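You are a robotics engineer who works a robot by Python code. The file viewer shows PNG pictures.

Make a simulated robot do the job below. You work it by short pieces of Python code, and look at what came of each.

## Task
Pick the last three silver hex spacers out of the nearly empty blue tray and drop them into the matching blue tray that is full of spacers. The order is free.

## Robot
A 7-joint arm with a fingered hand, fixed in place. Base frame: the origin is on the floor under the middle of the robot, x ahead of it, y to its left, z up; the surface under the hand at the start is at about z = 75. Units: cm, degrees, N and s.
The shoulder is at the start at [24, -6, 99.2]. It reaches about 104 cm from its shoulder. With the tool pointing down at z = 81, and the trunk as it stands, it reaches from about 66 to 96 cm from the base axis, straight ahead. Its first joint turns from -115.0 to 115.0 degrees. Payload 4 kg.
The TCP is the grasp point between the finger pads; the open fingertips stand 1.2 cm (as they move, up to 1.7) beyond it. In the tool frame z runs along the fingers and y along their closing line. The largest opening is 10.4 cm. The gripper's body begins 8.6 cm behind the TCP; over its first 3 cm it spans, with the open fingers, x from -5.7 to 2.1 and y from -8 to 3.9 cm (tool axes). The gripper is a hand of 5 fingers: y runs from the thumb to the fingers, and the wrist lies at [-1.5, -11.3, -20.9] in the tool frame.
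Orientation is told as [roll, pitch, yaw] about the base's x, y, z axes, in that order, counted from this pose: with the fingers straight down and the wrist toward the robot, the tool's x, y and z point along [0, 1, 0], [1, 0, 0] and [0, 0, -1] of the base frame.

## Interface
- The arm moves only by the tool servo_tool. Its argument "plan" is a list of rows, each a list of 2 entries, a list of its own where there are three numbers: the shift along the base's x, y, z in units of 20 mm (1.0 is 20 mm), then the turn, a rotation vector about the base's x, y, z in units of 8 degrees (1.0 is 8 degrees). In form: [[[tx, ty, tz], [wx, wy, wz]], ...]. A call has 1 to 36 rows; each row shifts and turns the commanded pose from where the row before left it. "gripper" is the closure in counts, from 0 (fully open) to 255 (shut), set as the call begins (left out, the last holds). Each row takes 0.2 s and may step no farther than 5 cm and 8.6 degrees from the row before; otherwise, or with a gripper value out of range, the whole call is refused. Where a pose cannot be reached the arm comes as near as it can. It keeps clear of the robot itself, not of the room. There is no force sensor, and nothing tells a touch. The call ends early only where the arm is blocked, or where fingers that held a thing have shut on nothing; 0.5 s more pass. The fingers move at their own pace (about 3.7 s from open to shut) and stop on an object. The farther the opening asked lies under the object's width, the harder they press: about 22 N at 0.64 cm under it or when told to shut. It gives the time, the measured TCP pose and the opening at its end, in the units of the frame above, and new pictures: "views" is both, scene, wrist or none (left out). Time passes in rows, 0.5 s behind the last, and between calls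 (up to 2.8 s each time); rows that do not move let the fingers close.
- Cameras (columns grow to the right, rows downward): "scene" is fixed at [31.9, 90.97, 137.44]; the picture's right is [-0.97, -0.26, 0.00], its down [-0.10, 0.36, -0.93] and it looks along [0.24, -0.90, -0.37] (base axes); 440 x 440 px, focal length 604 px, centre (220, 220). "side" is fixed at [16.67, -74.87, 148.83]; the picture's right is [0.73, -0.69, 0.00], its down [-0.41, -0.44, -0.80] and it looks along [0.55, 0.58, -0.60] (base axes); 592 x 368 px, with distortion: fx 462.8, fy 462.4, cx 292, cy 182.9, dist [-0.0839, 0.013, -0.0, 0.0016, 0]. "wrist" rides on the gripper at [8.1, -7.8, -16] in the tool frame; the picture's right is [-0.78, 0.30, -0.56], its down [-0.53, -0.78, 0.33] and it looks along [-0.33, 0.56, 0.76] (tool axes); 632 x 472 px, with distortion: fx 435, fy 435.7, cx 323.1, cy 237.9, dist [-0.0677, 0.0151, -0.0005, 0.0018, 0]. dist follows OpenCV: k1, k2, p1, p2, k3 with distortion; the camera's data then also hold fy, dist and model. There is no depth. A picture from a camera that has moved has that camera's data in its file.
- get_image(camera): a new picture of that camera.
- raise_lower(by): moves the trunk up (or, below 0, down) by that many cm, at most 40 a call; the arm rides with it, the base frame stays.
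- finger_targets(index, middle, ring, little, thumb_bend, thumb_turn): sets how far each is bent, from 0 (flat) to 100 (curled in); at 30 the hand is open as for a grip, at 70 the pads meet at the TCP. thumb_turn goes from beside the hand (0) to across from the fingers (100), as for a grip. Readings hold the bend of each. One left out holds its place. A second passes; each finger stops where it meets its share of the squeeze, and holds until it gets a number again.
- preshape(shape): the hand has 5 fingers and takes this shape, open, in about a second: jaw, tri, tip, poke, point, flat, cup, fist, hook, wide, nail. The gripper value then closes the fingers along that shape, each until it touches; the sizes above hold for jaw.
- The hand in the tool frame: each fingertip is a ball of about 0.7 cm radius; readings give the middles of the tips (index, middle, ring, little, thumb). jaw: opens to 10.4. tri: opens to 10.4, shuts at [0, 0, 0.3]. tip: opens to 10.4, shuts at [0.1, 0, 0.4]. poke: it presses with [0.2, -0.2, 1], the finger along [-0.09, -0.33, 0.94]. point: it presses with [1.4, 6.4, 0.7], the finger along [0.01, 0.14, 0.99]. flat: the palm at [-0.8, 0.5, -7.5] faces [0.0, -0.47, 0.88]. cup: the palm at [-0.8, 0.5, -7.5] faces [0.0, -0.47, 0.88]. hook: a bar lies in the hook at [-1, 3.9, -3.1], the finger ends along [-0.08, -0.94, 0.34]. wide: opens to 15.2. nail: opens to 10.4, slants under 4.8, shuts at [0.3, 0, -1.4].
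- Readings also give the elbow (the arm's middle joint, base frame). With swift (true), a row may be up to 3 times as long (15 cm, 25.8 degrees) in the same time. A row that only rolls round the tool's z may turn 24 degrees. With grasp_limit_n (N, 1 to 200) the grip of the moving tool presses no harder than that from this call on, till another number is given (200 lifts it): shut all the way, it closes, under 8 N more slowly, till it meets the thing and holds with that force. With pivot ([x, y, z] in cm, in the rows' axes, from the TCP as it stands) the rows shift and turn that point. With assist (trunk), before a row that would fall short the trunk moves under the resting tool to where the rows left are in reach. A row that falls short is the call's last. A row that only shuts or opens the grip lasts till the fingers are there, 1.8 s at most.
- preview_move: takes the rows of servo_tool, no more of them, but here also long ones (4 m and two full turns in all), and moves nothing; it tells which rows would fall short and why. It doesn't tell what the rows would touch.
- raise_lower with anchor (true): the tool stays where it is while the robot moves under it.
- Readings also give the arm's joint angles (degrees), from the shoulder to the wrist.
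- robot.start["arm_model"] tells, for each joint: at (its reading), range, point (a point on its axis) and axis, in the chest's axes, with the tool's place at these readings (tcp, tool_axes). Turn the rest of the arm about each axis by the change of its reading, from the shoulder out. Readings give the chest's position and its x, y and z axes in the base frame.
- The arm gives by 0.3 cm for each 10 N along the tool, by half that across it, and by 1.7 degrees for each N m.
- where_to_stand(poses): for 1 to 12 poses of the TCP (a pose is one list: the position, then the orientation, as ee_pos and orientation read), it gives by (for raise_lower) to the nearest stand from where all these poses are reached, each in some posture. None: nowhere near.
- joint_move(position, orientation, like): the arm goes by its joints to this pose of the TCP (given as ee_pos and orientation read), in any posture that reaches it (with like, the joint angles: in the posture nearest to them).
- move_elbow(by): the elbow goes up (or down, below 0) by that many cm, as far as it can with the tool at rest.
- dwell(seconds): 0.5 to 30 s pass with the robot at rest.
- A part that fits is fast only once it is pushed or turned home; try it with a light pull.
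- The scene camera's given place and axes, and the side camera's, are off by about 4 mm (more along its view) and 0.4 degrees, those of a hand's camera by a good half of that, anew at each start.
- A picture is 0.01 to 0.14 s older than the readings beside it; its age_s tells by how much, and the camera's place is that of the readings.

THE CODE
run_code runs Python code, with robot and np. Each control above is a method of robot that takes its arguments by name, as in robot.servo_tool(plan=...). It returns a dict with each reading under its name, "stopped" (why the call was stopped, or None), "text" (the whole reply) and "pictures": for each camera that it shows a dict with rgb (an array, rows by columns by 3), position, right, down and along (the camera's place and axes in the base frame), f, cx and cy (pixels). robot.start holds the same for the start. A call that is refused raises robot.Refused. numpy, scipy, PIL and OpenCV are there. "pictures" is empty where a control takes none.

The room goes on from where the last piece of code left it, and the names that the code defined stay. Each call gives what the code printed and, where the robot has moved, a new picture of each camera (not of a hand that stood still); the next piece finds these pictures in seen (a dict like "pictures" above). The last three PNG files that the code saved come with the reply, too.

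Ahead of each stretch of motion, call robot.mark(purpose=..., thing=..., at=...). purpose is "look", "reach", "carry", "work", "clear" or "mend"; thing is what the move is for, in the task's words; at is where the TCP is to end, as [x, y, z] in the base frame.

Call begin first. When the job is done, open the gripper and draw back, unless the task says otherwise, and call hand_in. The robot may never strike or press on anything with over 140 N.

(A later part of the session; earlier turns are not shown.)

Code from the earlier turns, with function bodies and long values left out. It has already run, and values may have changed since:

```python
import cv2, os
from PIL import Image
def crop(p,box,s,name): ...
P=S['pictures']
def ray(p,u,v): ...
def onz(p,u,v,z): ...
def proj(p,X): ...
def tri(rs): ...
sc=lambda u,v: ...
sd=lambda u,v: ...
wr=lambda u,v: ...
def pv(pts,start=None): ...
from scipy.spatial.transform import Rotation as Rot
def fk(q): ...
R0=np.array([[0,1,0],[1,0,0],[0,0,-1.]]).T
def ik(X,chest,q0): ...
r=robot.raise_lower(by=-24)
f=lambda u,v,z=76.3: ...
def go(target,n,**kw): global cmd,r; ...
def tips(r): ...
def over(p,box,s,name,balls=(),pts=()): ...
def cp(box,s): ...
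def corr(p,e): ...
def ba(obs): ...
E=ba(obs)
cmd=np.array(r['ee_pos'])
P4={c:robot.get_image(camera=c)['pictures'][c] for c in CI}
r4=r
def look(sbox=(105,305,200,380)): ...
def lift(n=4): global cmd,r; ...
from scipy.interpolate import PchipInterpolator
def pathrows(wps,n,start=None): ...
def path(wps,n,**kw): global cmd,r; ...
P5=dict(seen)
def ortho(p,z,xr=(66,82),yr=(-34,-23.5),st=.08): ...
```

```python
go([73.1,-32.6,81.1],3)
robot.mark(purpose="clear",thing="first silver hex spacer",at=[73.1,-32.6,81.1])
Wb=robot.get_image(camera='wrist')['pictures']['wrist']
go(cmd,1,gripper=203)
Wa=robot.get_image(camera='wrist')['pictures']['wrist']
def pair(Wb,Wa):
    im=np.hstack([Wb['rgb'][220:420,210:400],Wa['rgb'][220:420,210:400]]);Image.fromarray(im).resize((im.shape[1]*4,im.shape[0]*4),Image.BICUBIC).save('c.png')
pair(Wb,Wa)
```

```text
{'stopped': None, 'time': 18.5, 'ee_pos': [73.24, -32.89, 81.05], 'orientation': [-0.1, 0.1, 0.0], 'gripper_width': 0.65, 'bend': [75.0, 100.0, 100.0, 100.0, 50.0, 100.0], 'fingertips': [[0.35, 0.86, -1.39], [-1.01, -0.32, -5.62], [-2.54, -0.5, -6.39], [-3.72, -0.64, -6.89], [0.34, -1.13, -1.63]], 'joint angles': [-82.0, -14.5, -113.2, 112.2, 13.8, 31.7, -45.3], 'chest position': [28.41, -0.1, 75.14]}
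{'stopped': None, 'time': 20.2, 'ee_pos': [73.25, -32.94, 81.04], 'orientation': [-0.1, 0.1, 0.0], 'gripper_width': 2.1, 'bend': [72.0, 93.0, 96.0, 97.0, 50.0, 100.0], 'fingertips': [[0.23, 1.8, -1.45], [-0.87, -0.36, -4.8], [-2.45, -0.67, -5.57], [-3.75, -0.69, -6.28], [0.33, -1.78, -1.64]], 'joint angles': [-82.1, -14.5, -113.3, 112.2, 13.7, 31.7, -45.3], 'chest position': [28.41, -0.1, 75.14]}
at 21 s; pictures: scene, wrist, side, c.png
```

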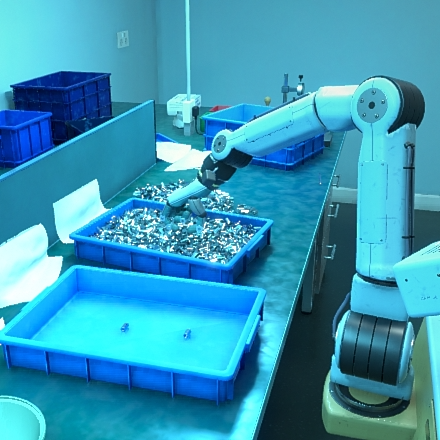

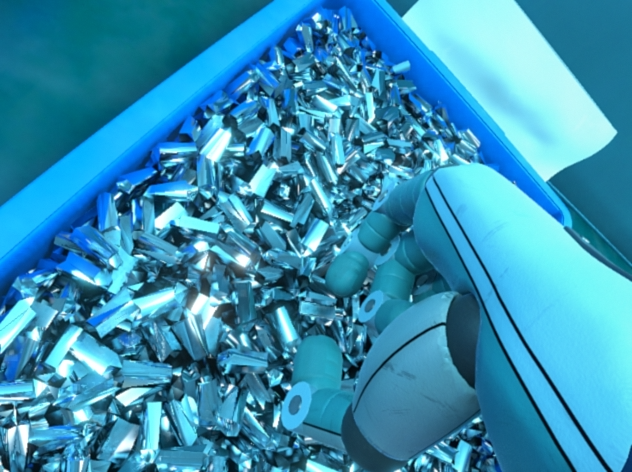

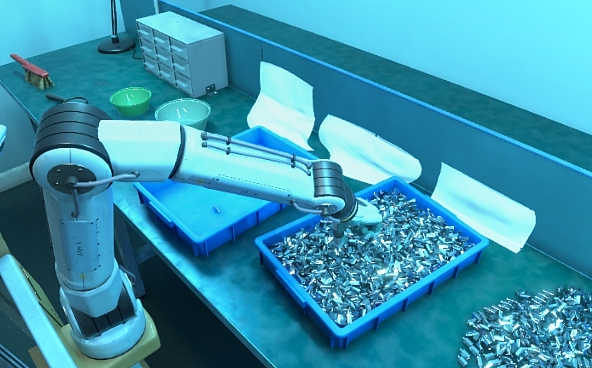

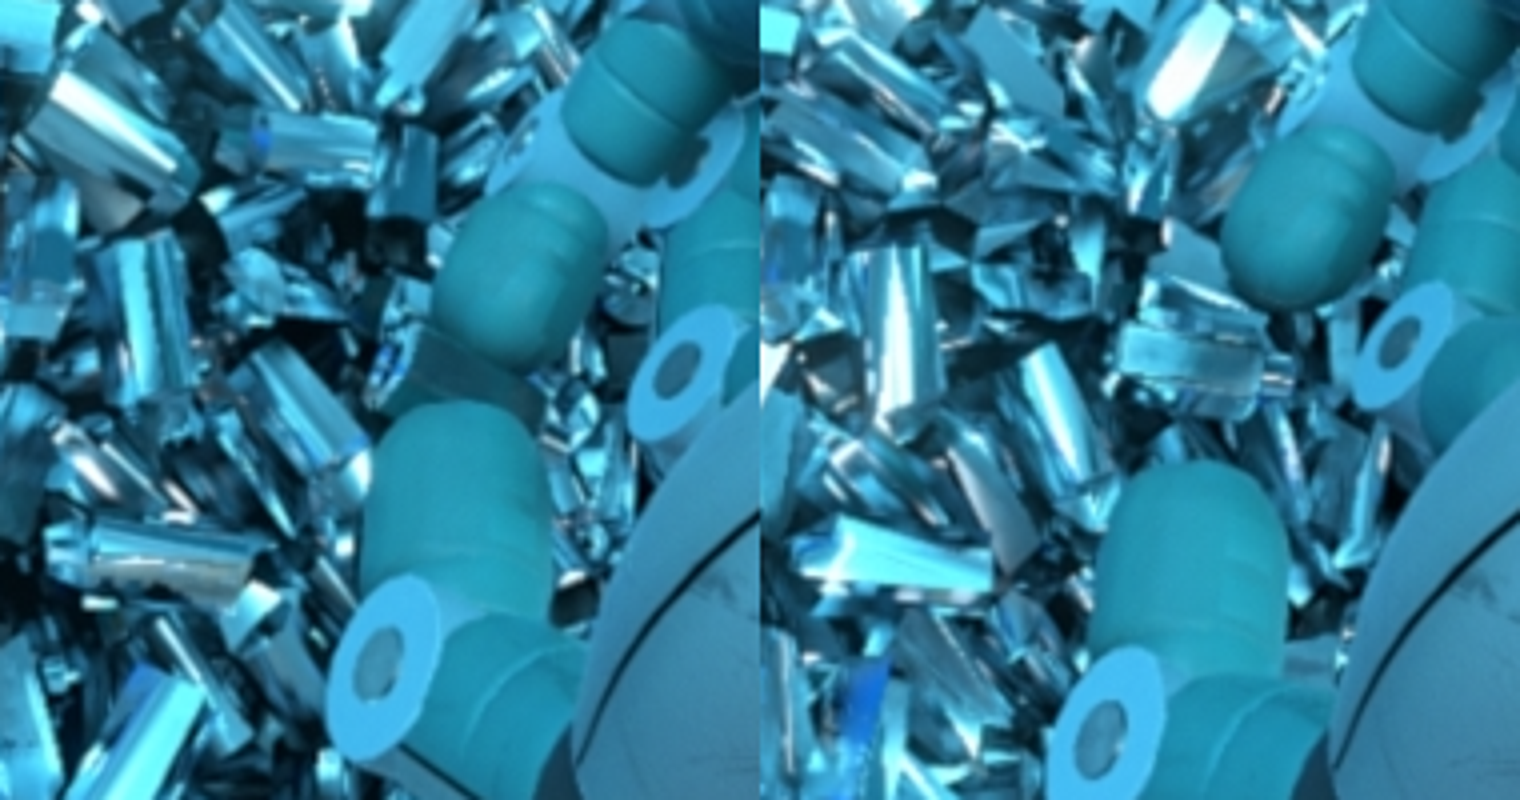

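```python
robot.mark(purpose="reach",thing="second silver hex spacer",at=[73.9,0.85,74.6])
cmd=np.array(r['ee_pos'])
path([[73.3,-29.5,83],[73.5,-21,84],[73.7,-9,83.8],[73.9,-1.5,81],[73.9,0.85,76.6]],16)
Q=look((85,275,180,350))
```

```text
{'stopped': None, 'time': 25.6, 'ee_pos': [73.89, 0.97, 76.65], 'orientation': [-0.2, 0.1, 0.0], 'gripper_width': 2.1, 'fingertips': [[0.23, 1.8, -1.45], [-0.87, -0.36, -4.8], [-2.49, -0.69, -5.49], [-3.51, -0.81, -6.15], [0.33, -1.78, -1.64]], 'joint angles': [-93.0, 30.6, -103.6, 130.0, 66.4, 33.7, -52.5], 'chest position': [28.41, -0.04, 75.12]}
at 27 s; pictures: scene, wrist, side, c.png, a.png
```

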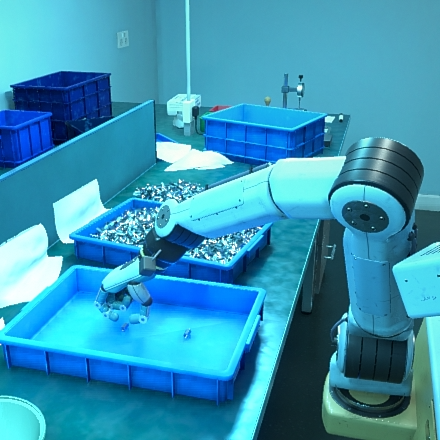

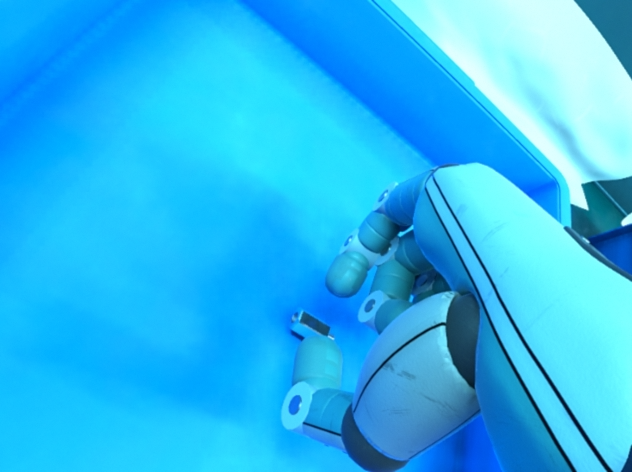

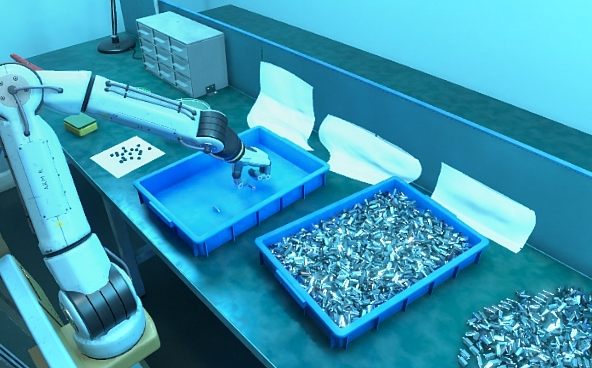

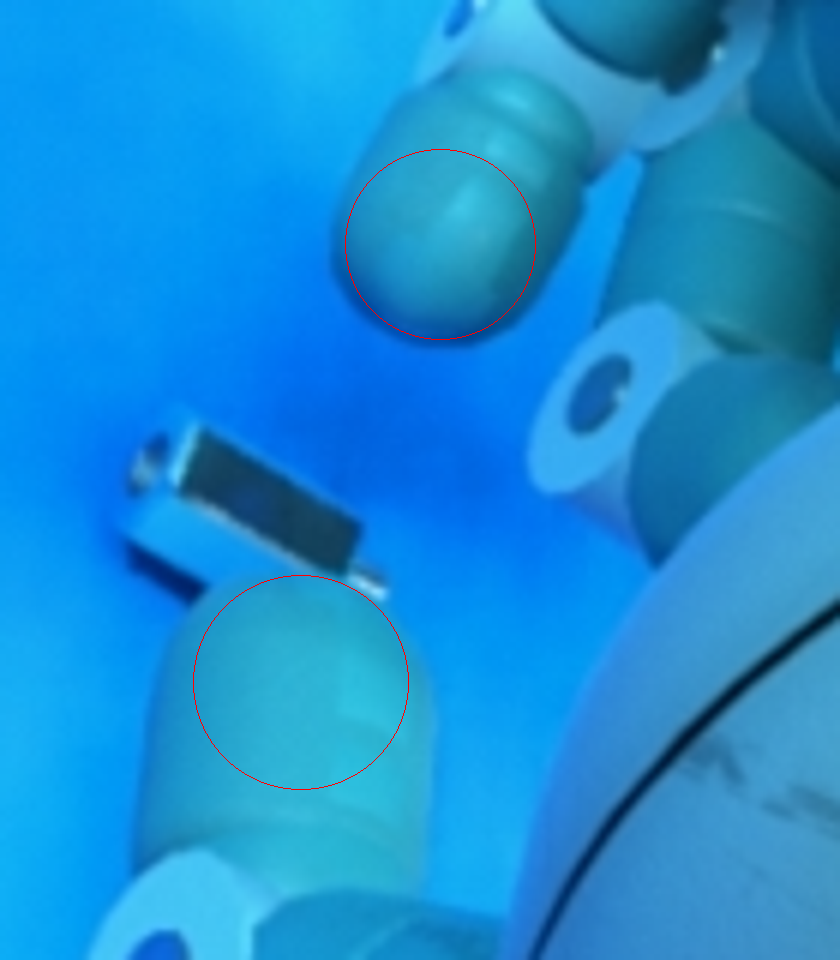

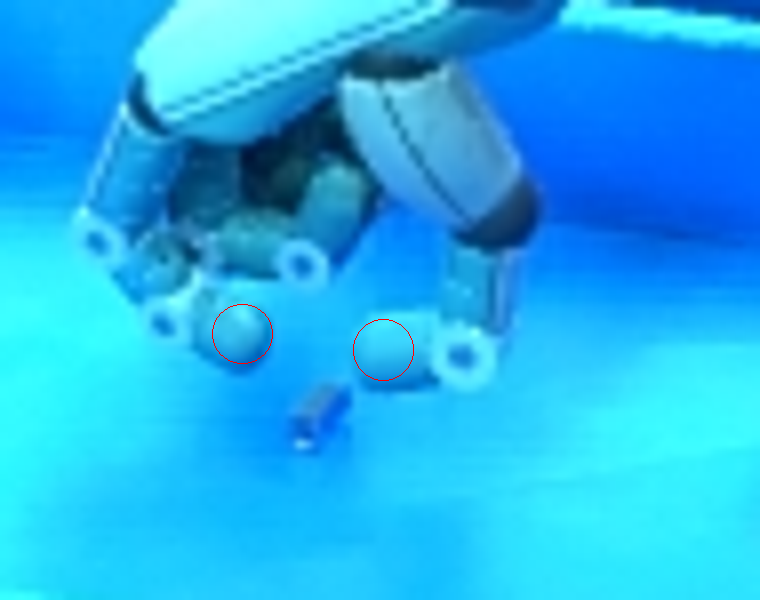

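```python
def rel(W,uv,rr):
    # spacer's top face relative to the camera, so that reading noise cancels
    Wc=corr(W,E[2]);return onz(Wc,*uv,76.35)-Wc['position']
ref=rel(P4['wrist'],cp((270,240),7)(445,520),r4)
now=rel(Q['wrist'],cp((270,240),6)(268,500),r)
print(ref,now,now-ref)
```

```text
[  7.64  -8.02 -14.34] [  7.86  -8.4  -16.48] [ 0.22 -0.37 -2.14]
at 27 s; pictures: none, as the robot has not moved
```

```python
cmd=np.array(r['ee_pos'])
go(cmd+[0.06,-0.25,-2.08],4)
Q=look((85,285,180,360))
```

```text
{'stopped': None, 'time': 31.3, 'ee_pos': [73.99, 0.78, 74.67], 'orientation': [-0.1, 0.1, 0.0], 'gripper_width': 2.14, 'bend': [72.0, 93.0, 95.0, 96.0, 50.0, 100.0], 'fingertips': [[0.26, 1.79, -1.38], [-0.87, -0.36, -4.8], [-2.49, -0.69, -5.49], [-3.51, -0.81, -6.15], [0.33, -1.78, -1.64]], 'joint angles': [-91.1, 28.4, -99.3, 131.8, 69.6, 29.6, -56.0], 'chest position': [28.41, -0.04, 75.12]}
at 31 s; pictures: scene, wrist, side, c.png, a.png
```

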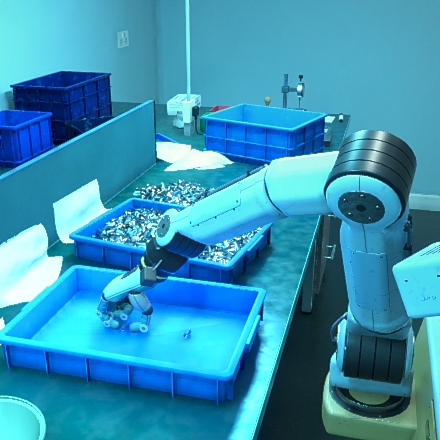

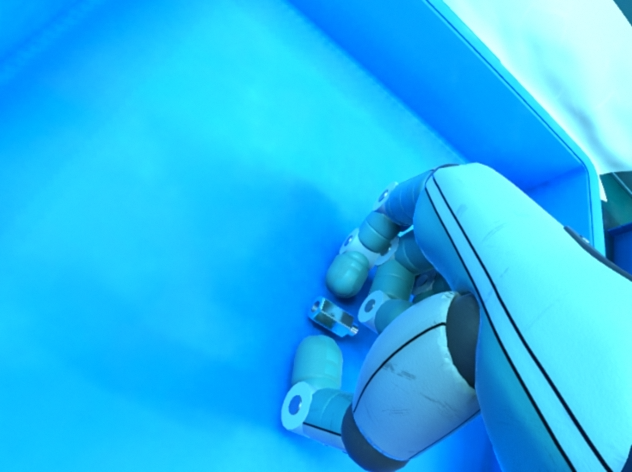

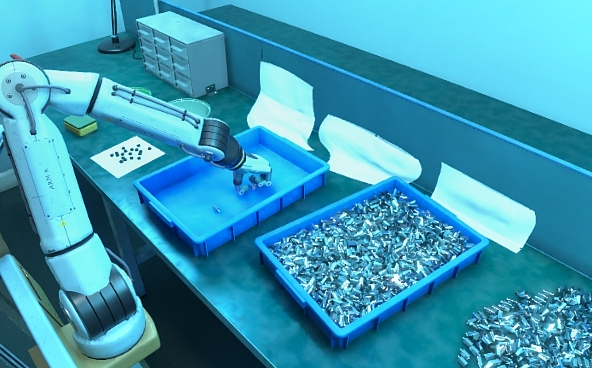

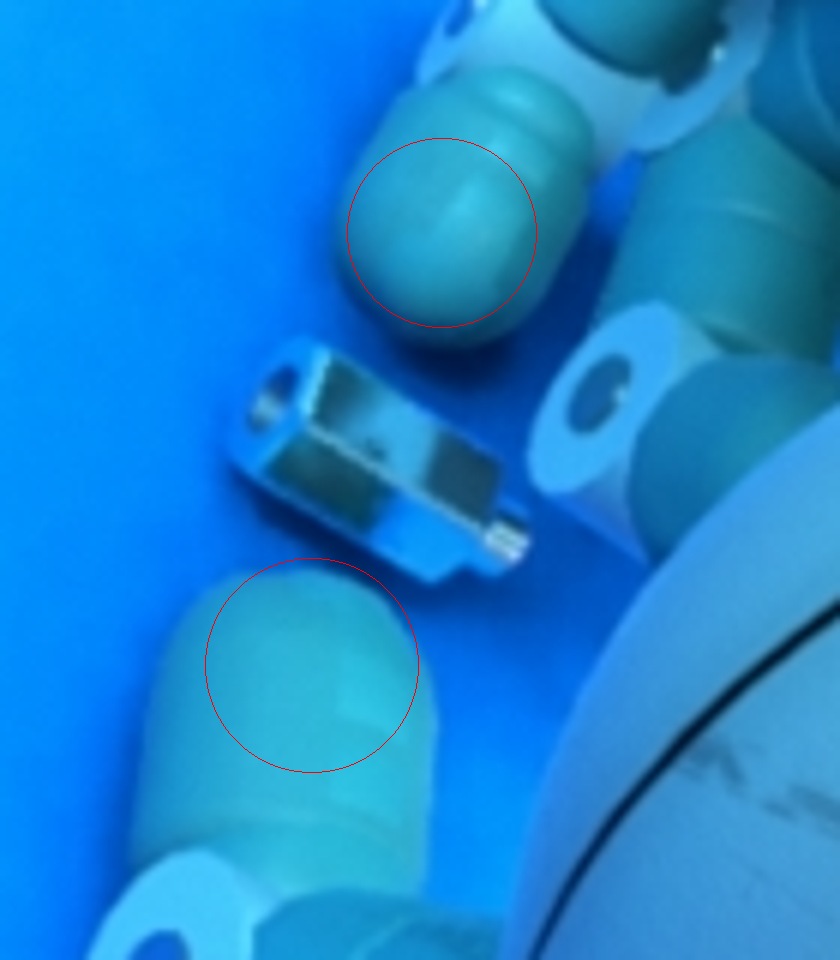

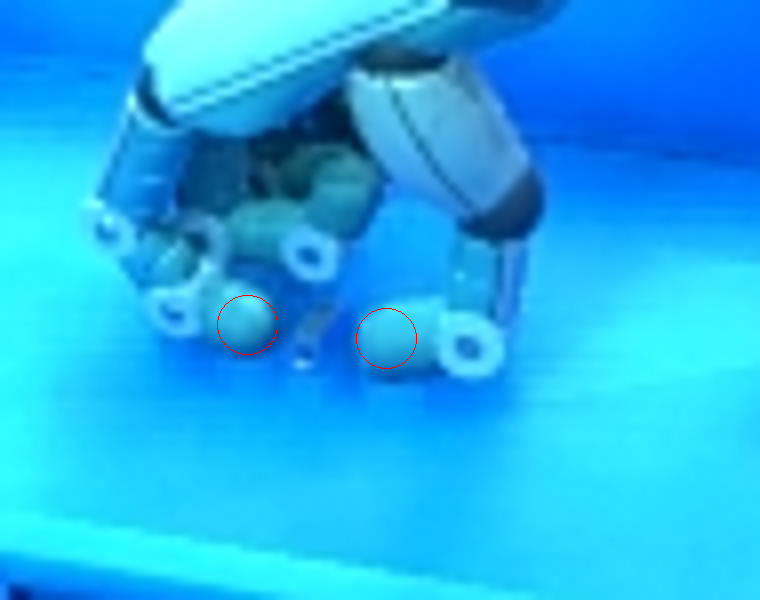

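```python
go(cmd,1,gripper=255,grasp_limit_n=5)
if 0.5<r['gripper_width']<1.3:
    robot.mark(purpose="carry",thing="second silver hex spacer",at=[77,-33,81.1])
    lift(4)
Q=look((85,270,180,345))
```

```text
{'stopped': None, 'time': 32.9, 'ee_pos': [73.98, 0.78, 74.66], 'orientation': [-0.1, 0.1, 0.0], 'gripper_width': 0.74, 'bend': [75.0, 97.0, 98.0, 100.0, 50.0, 100.0], 'fingertips': [[0.44, 0.92, -1.44], [-0.89, -0.33, -5.37], [-2.46, -0.71, -5.96], [-3.6, -0.74, -6.7], [0.3, -1.33, -1.59]], 'joint angles': [-91.1, 28.3, -99.3, 131.8, 69.6, 29.5, -56.0], 'chest position': [28.4, -0.04, 75.12]}
{'stopped': None, 'time': 34.3, 'ee_pos': [73.88, 0.74, 77.61], 'orientation': [-0.1, 0.1, 0.0], 'gripper_width': 0.66, 'fingertips': [[0.44, 0.92, -1.44], [-0.86, -0.16, -5.71], [-2.45, -0.6, -6.39], [-3.73, -0.61, -6.95], [0.24, -1.18, -1.67]], 'joint angles': [-93.6, 30.6, -105.1, 129.2, 64.7, 34.9, -51.3]}
at 34 s; pictures: scene, wrist, side, c.png, a.png
```

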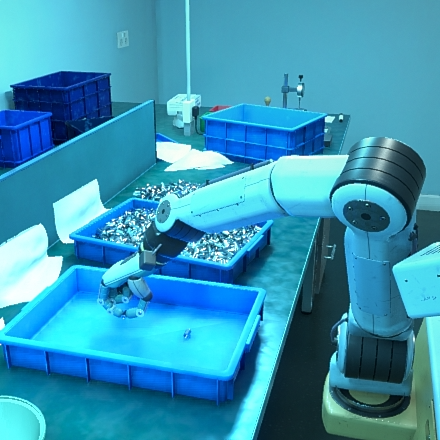

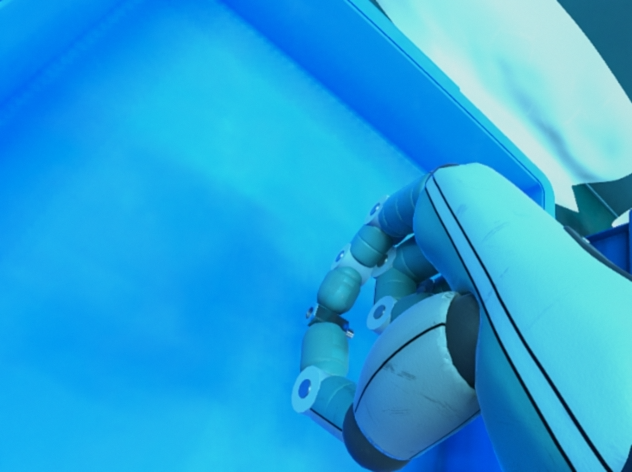

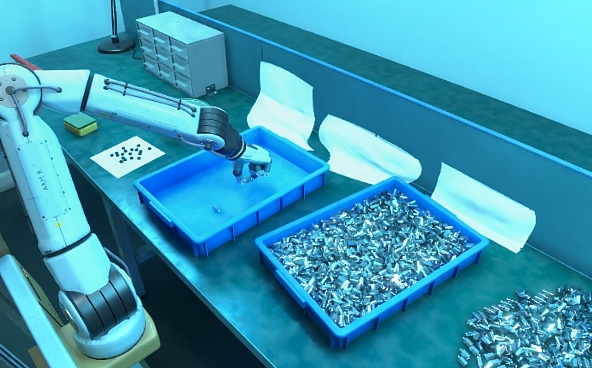

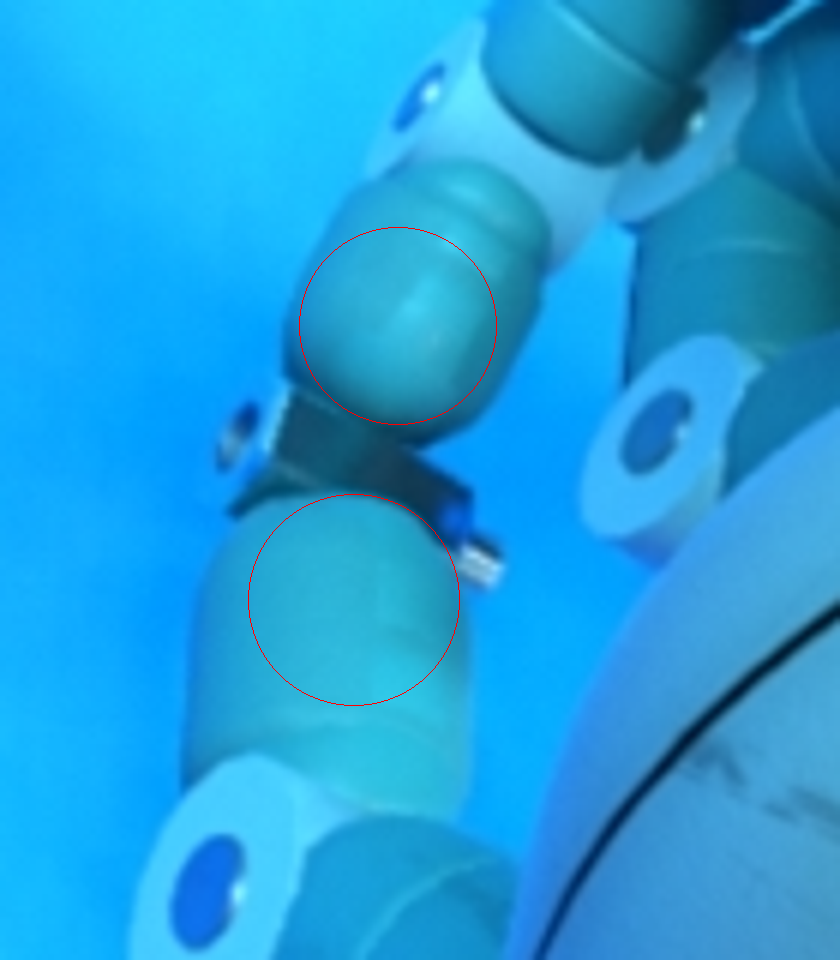

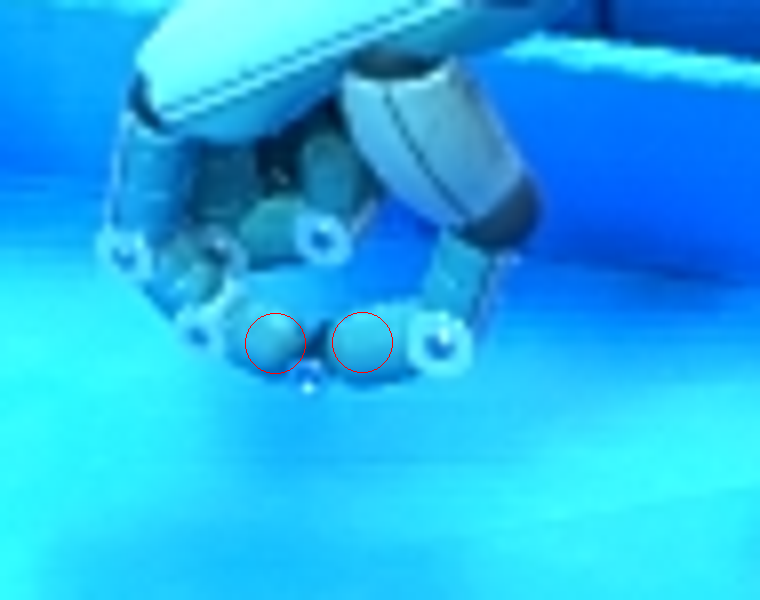

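```python
path([[74,-0.5,80.5],[74.6,-7,83.7],[75.8,-20,84.2],[76.7,-29.5,83.2],[77,-33,81.1]],17)
Wb=robot.get_image(camera='wrist')['pictures']['wrist']
if r['stopped'] is None and abs(r['ee_pos'][1]+33)<1 and r['gripper_width']>0.4:
    robot.mark(purpose="clear",thing="second silver hex spacer",at=[77,-33,81.1])
    go(cmd,1,gripper=203)
Wa=robot.get_image(camera='wrist')['pictures']['wrist']
pair(Wb,Wa)
```

```text
{'stopped': None, 'time': 38.1, 'ee_pos': [76.87, -32.85, 81.01], 'orientation': [0.0, 0.1, 0.0], 'gripper_width': 0.58, 'fingertips': [[0.42, 0.8, -1.42], [-0.86, -0.16, -5.71], [-2.39, -0.48, -6.38], [-3.73, -0.61, -6.95], [0.3, -1.23, -1.53]], 'joint angles': [-16.9, 21.0, -67.3, 107.7, 61.9, 51.6, -80.1], 'chest position': [28.41, -0.09, 75.18]}
{'stopped': None, 'time': 40.4, 'ee_pos': [77.02, -32.98, 80.93], 'orientation': [-0.1, 0.1, 0.0], 'gripper_width': 2.16, 'bend': [72.0, 93.0, 96.0, 97.0, 50.0, 100.0], 'fingertips': [[0.32, 1.78, -1.42], [-0.9, -0.42, -4.77], [-2.52, -0.76, -5.64], [-3.6, -0.82, -6.3], [0.24, -1.93, -1.49]], 'joint angles': [-16.8, 21.0, -67.2, 107.7, 62.0, 51.6, -80.2], 'chest position': [28.41, -0.09, 75.18]}
at 41 s; pictures: scene, wrist, side, c.png
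```

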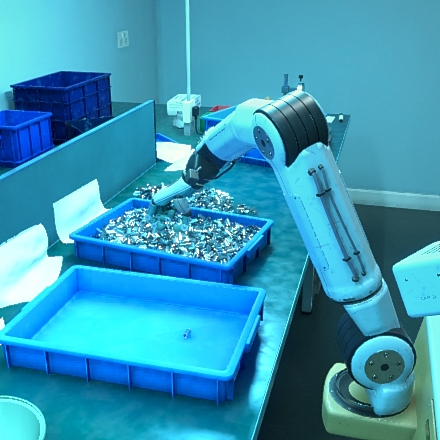

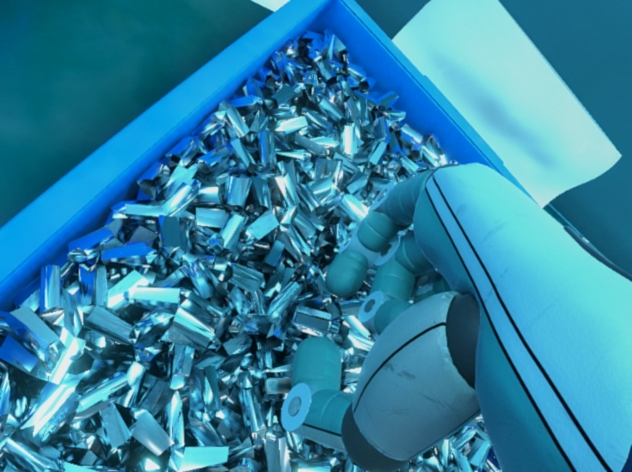

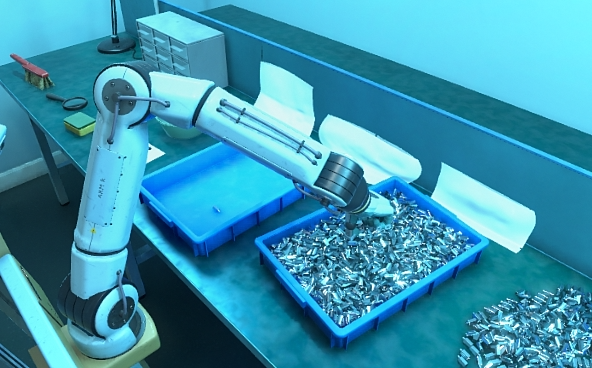

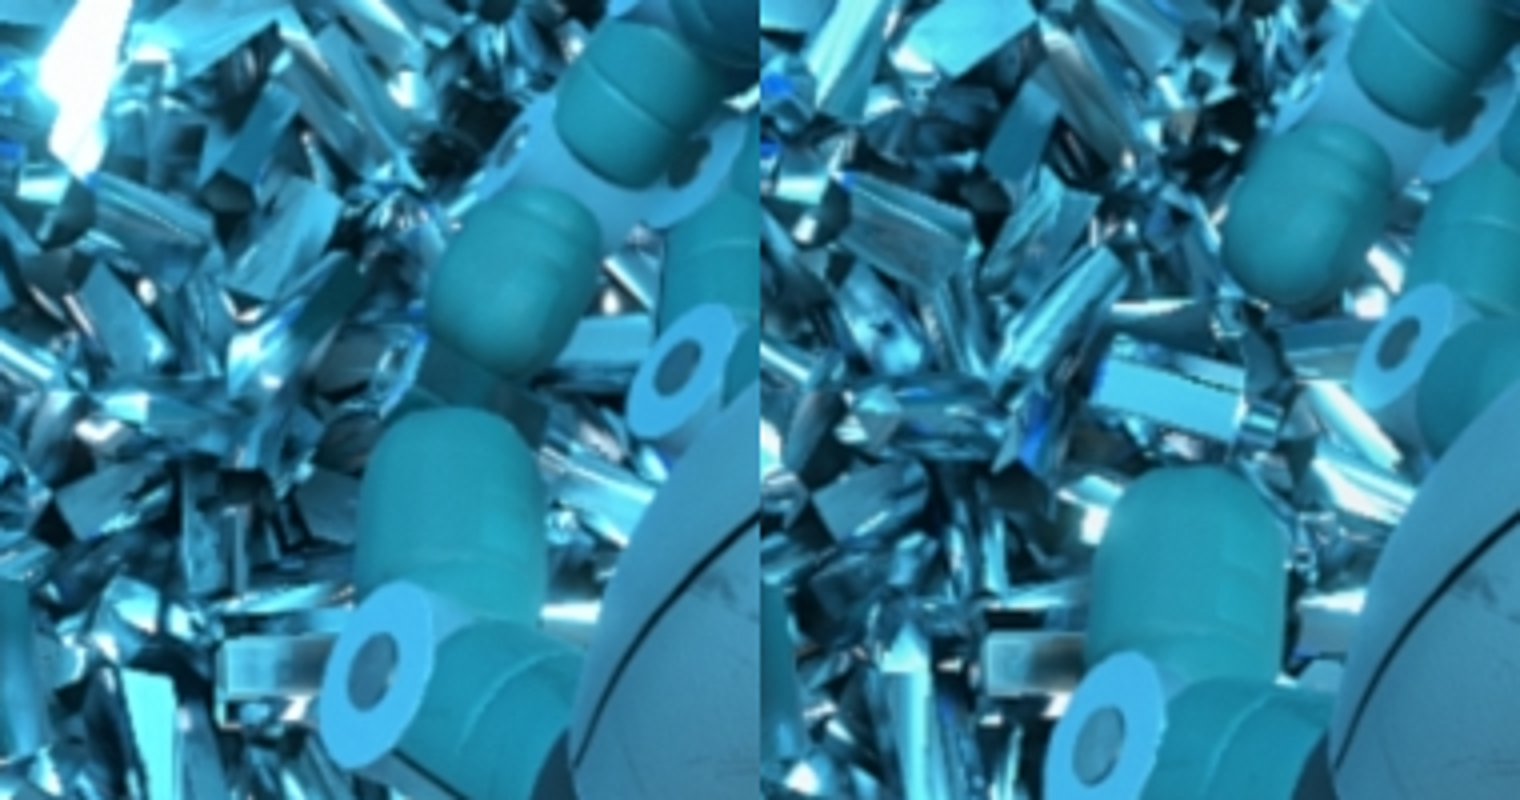

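```python
Sc=corr(seen['scene'],E[0]);Sd=corr(seen['side'],E[1])
acc={c:np.mean([robot.get_image(camera=c)['pictures'][c]['rgb'].astype(float) for _ in range(2)],0).astype(np.uint8) for c in ('scene','side')}
Sc['rgb']=acc['scene'];Sd['rgb']=acc['side']
C=np.array([61.96,0.0,76.0])
ends=[C+[0,.95,0],C-[0,.85,0],C-[0,1.35,0]]
over(Sc,(172,319,202,349),24,'a.png',pts=ends);over(Sd,(201,194,231,224),24,'b.png',pts=ends)
cmd=np.array(r['ee_pos'])
G=np.array([62.0,-0.25,74.55])
def trial(rot):
    rows,end=pathrows([[75.5,-29,83],[71.5,-19,83.7],[67,-8,83],[63.5,-1.8,79.5],G+[0,0,2]],20)
    w=np.diff(np.clip(np.linspace(0,1.2,21),0,1))
    for row,k in zip(rows,w):row[1]=list(np.array(rot)/8*k)
    rows+=[[[0,0,-.5],[0,0,0]]]*2+[[[0,0,.4],[0,0,0]]]*3
    print(rot,robot.preview_move(plan=rows)['text'].split('\n')[0])
for rot in ([0,0,0],[-10,0,0],[-15,0,0],[-20,0,0],[0,3,0],[0,0,-10],[-8,0,-5]):trial(rot)
```

```text
[0, 0, 0] would fall short: row 22 (row 22: joint 4 at its end (1 is at the shoulder); short by 0.5 cm and 0.0 degrees; another posture of the arm reaches the last pose; with assist the robot looks for a place from which the rows are in reach)
[-10, 0, 0] every row is in reach
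[-15, 0, 0] every row is in reach
[-20, 0, 0] every row is in reach
[0, 3, 0] every row is in reach
[0, 0, -10] every row is in reach
[-8, 0, -5] every row is in reach
at 49 s; pictures: scene, wrist, side, a.png, b.png
```

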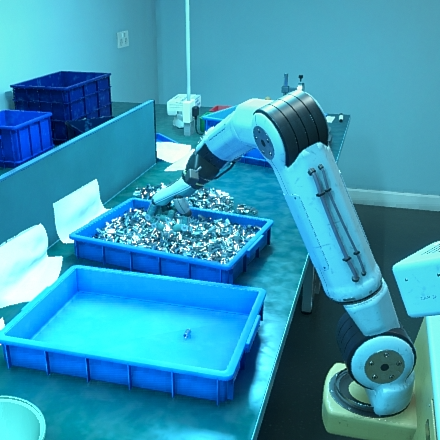

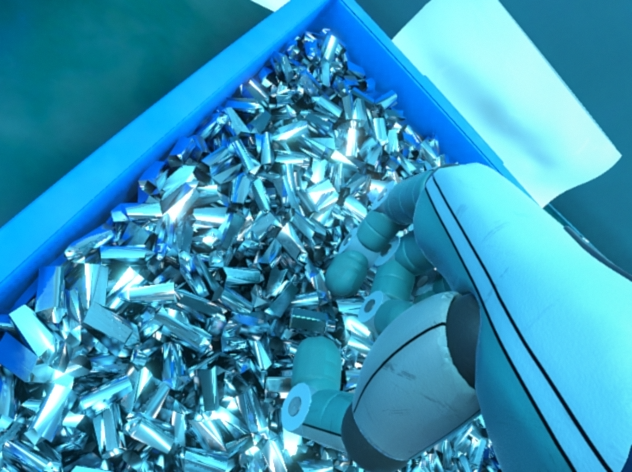

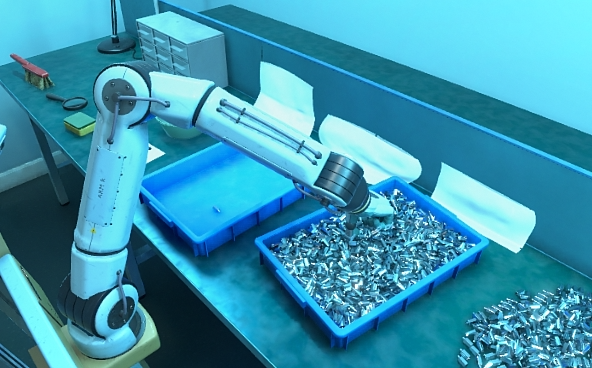

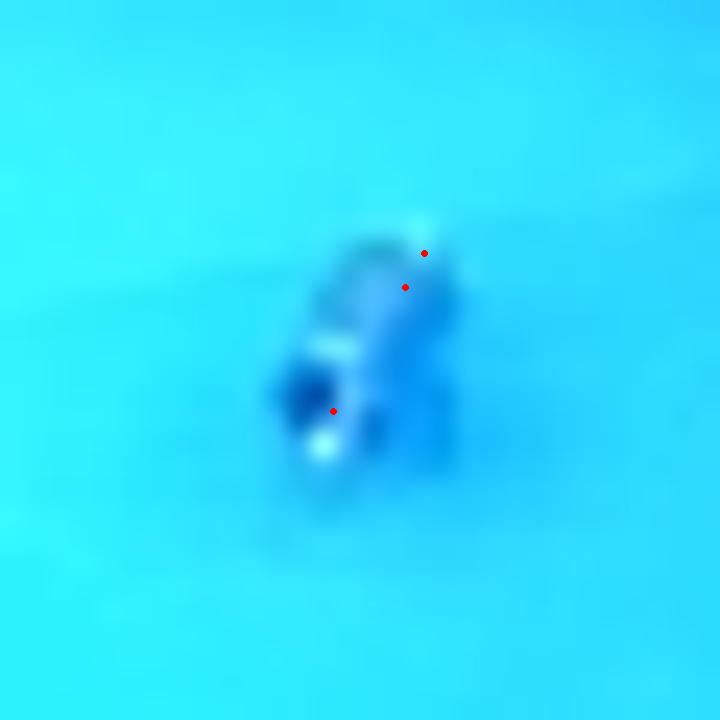

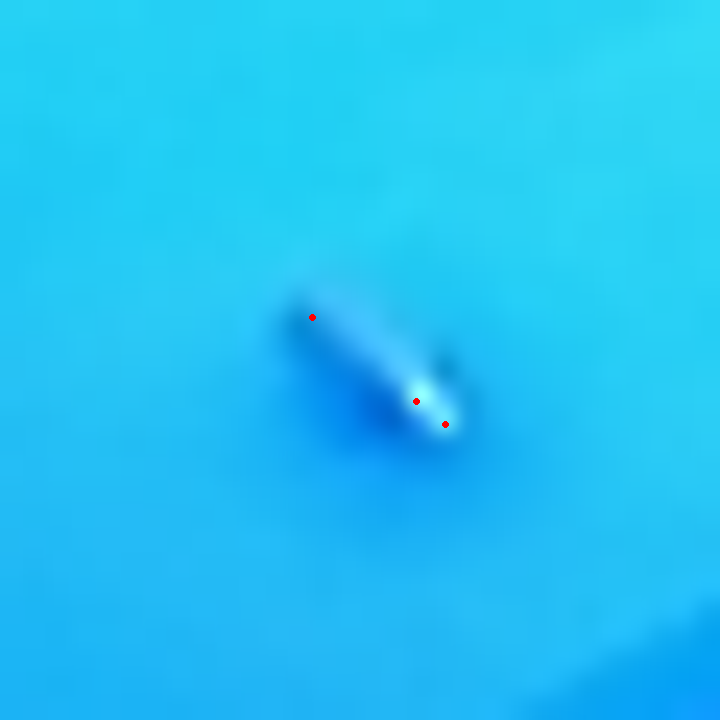

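```python
def rows3(rot,G):
    rows,end=pathrows([[75.5,-29,83],[71.5,-19,83.7],[67,-8,83],[63.6,-1.8,79.5],G+[0,0,2]],20)
    w=np.diff(np.clip(np.linspace(0,1.2,21),0,1))
    for row,k in zip(rows,w):row[1]=list(np.array(rot)/8*k)
    return rows,end
for rot in ([-5,0,-2],[-6,1,-3],[-7,1,-3],[-8,1,-3],[-10,1,-3]):
    G=np.array([61.85,-0.5,74.35])
    rows,end=rows3(rot,G)
    rows+=[[[0,0,-.5],[0,0,0]]]*2+[[[0,0,.4],[0,0,0]]]*3
    out,_=pathrows([[63.6,-1.8,79.7],[67,-8,83.3],[70.5,-19,84],[72.5,-30,83.2],[73.5,-36,81.1]],11,start=G+[0,0,2.4])
    print(rot,robot.preview_move(plan=rows+out)['text'].split('\n')[0])
```

```text
[-5, 0, -2] every row is in reach
[-6, 1, -3] every row is in reach
[-7, 1, -3] every row is in reach
[-8, 1, -3] every row is in reach
[-10, 1, -3] every row is in reach
at 53 s; pictures: scene, wrist, side
```

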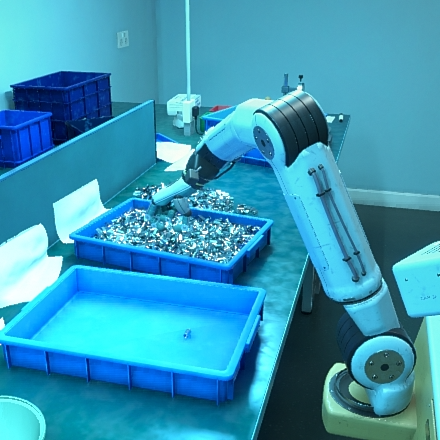

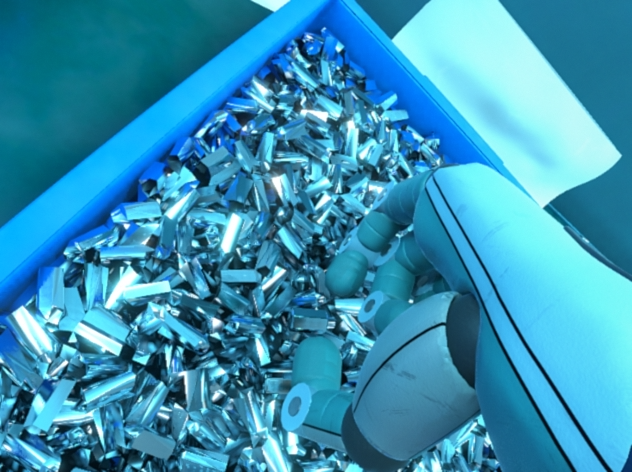

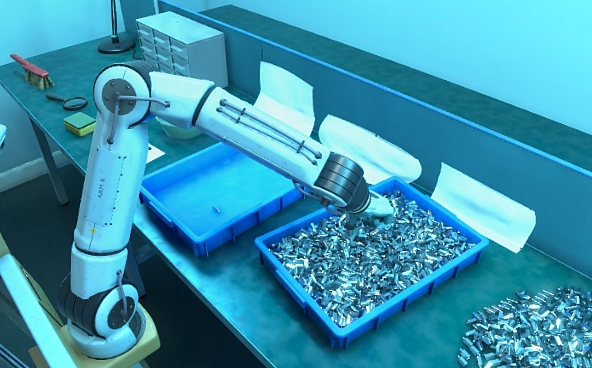

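```python
G=np.array([62.1,-0.55,74.65])
robot.mark(purpose="reach",thing="third silver hex spacer",at=[float(x) for x in G])
rows,end=rows3([-6,0,-2],G)
t=robot.preview_move(plan=rows)['text'];print(t)
if 'every row' in t:
    r=robot.servo_tool(plan=rows);cmd=end;print(r['text'])
Q=look((140,280,235,355))
```

```text
every row is in reach
fingertips at the last pose, as now bent (base frame): [[63.8, -0.1, 78.1], [61.6, -0.8, 81.6], [61.2, -2.3, 82.5], [61.1, -3.4, 83.2], [60.1, 0.1, 78.2]]
time: 59.8
ee_pos: [62.01, -0.51, 76.6]
orientation: [-5.9, -0.1, -1.9]
gripper_width: 2.17
shape: nail
bend: [72.0, 93.0, 95.0, 96.0, 50.0, 100.0]
fingertips: [[0.32, 1.78, -1.42], [-0.9, -0.42, -4.77], [-2.52, -0.76, -5.64], [-3.62, -0.85, -6.16], [0.24, -1.93, -1.49]]
joint angles: [-92.2, 67.0, -129.6, 144.6, 76.1, 68.9, -67.0]
elbow: [30.33, 31.95, 94.11]
joints allow a turn about the tool's z of: [220.0, -10.0]
trunk travel left (down, up): [-28.7, 62.3]
chest position: [28.4, -0.02, 75.14]
chest axes: [[1.0, 0.0, -0.001], [0.0, 1.0, -0.0004], [0.001, 0.0004, 1.0]]
at 61 s; pictures: scene, wrist, side, c.png, a.png
```

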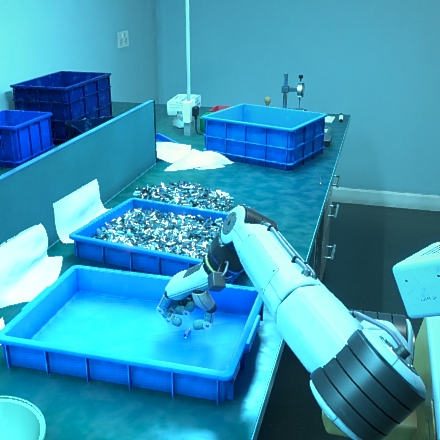

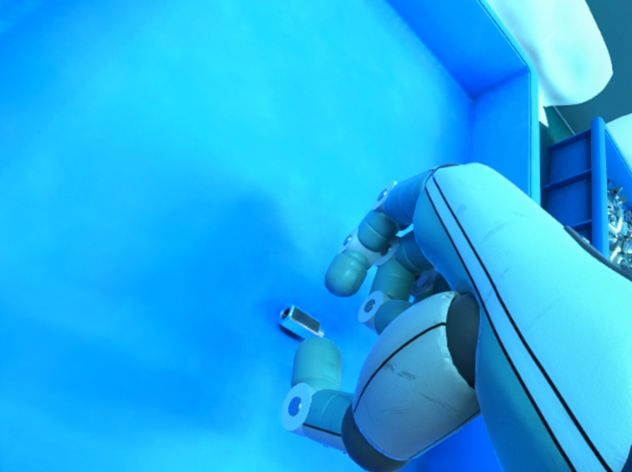

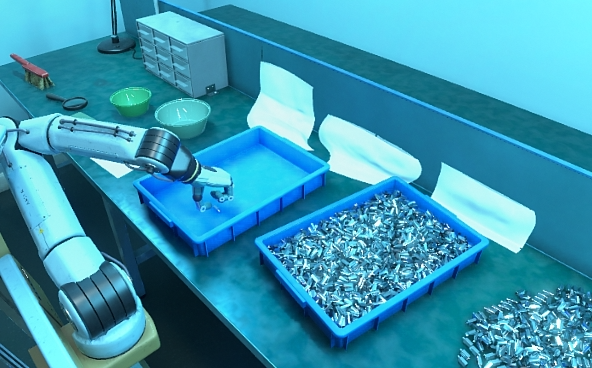

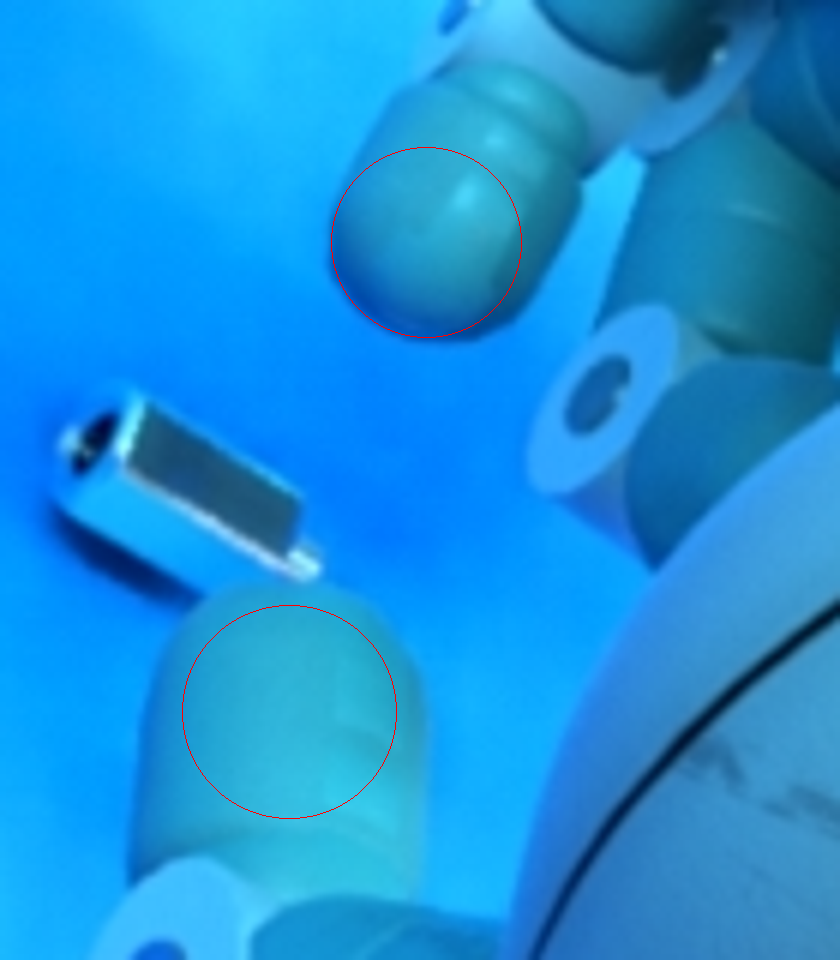

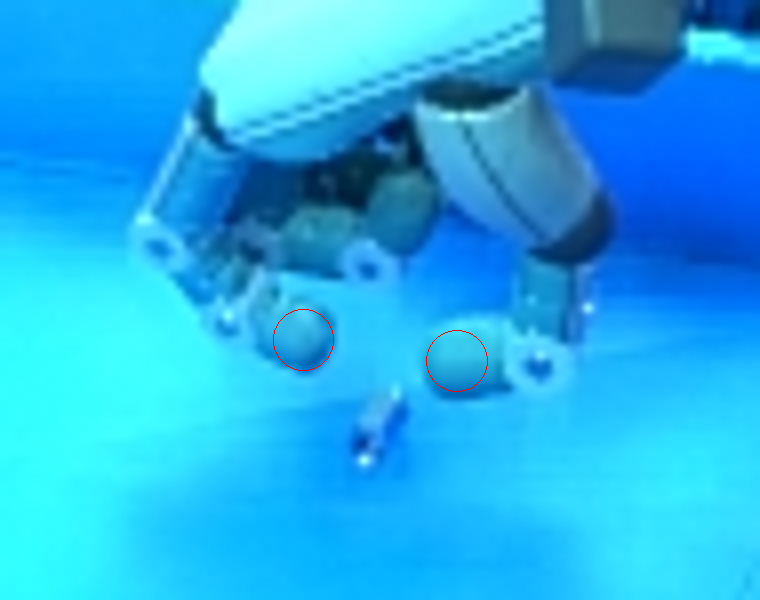

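```python
def off(W,uv,rr,dz):
    # spacer's top-face centre relative to the tips' middle, camera tied to the tool
    R=Rot.from_euler('xyz',rr['orientation'],degrees=True).as_matrix()@R0
    W=dict(W);W['position']=R@np.array([8.1,-7.8,-16])-R@np.array([.28,0,-1.45])
    return onz(corr(W,E[2]),*uv,dz)
print(off(P4['wrist'],cp((270,240),7)(445,520),r4,.25))
print(off(P4['wrist'],cp((270,240),6)(405,445),r4,.25))
c6=cp((270,240),6)
print(off(Q['wrist'],c6(212,480),r,.25-1.93))
A_=off(Q['wrist'],c6(135,430),r,-1.68);B_=off(Q['wrist'],c6(295,530),r,-1.68);print(np.degrees(np.arctan2(*(A_-B_)[[1,0]])),np.linalg.norm(A_-B_))
```

```text
[-0.09  0.1   0.25]
[ 0.01 -0.07  0.25]
[-0.02  0.16 -1.68]
89.83650642005081 1.5997801838848535
at 61 s; pictures: none, as the robot has not moved
```

```python
go(cmd+[0.04,0.1,-2.0],4)
Q=look((140,290,235,365))
```

```text
{'stopped': None, 'time': 65.7, 'ee_pos': [62.19, -0.41, 74.83], 'orientation': [-5.9, -0.1, -1.9], 'gripper_width': 2.15, 'bend': [72.0, 93.0, 95.0, 96.0, 50.0, 100.0], 'fingertips': [[0.32, 1.78, -1.42], [-0.9, -0.42, -4.77], [-2.52, -0.76, -5.64], [-3.62, -0.85, -6.16], [0.24, -1.93, -1.49]], 'joint angles': [-92.1, 67.6, -126.7, 146.5, 79.2, 67.4, -68.3], 'chest position': [28.4, -0.02, 75.14]}
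at 67 s; pictures: scene, wrist, side, c.png, a.png
```

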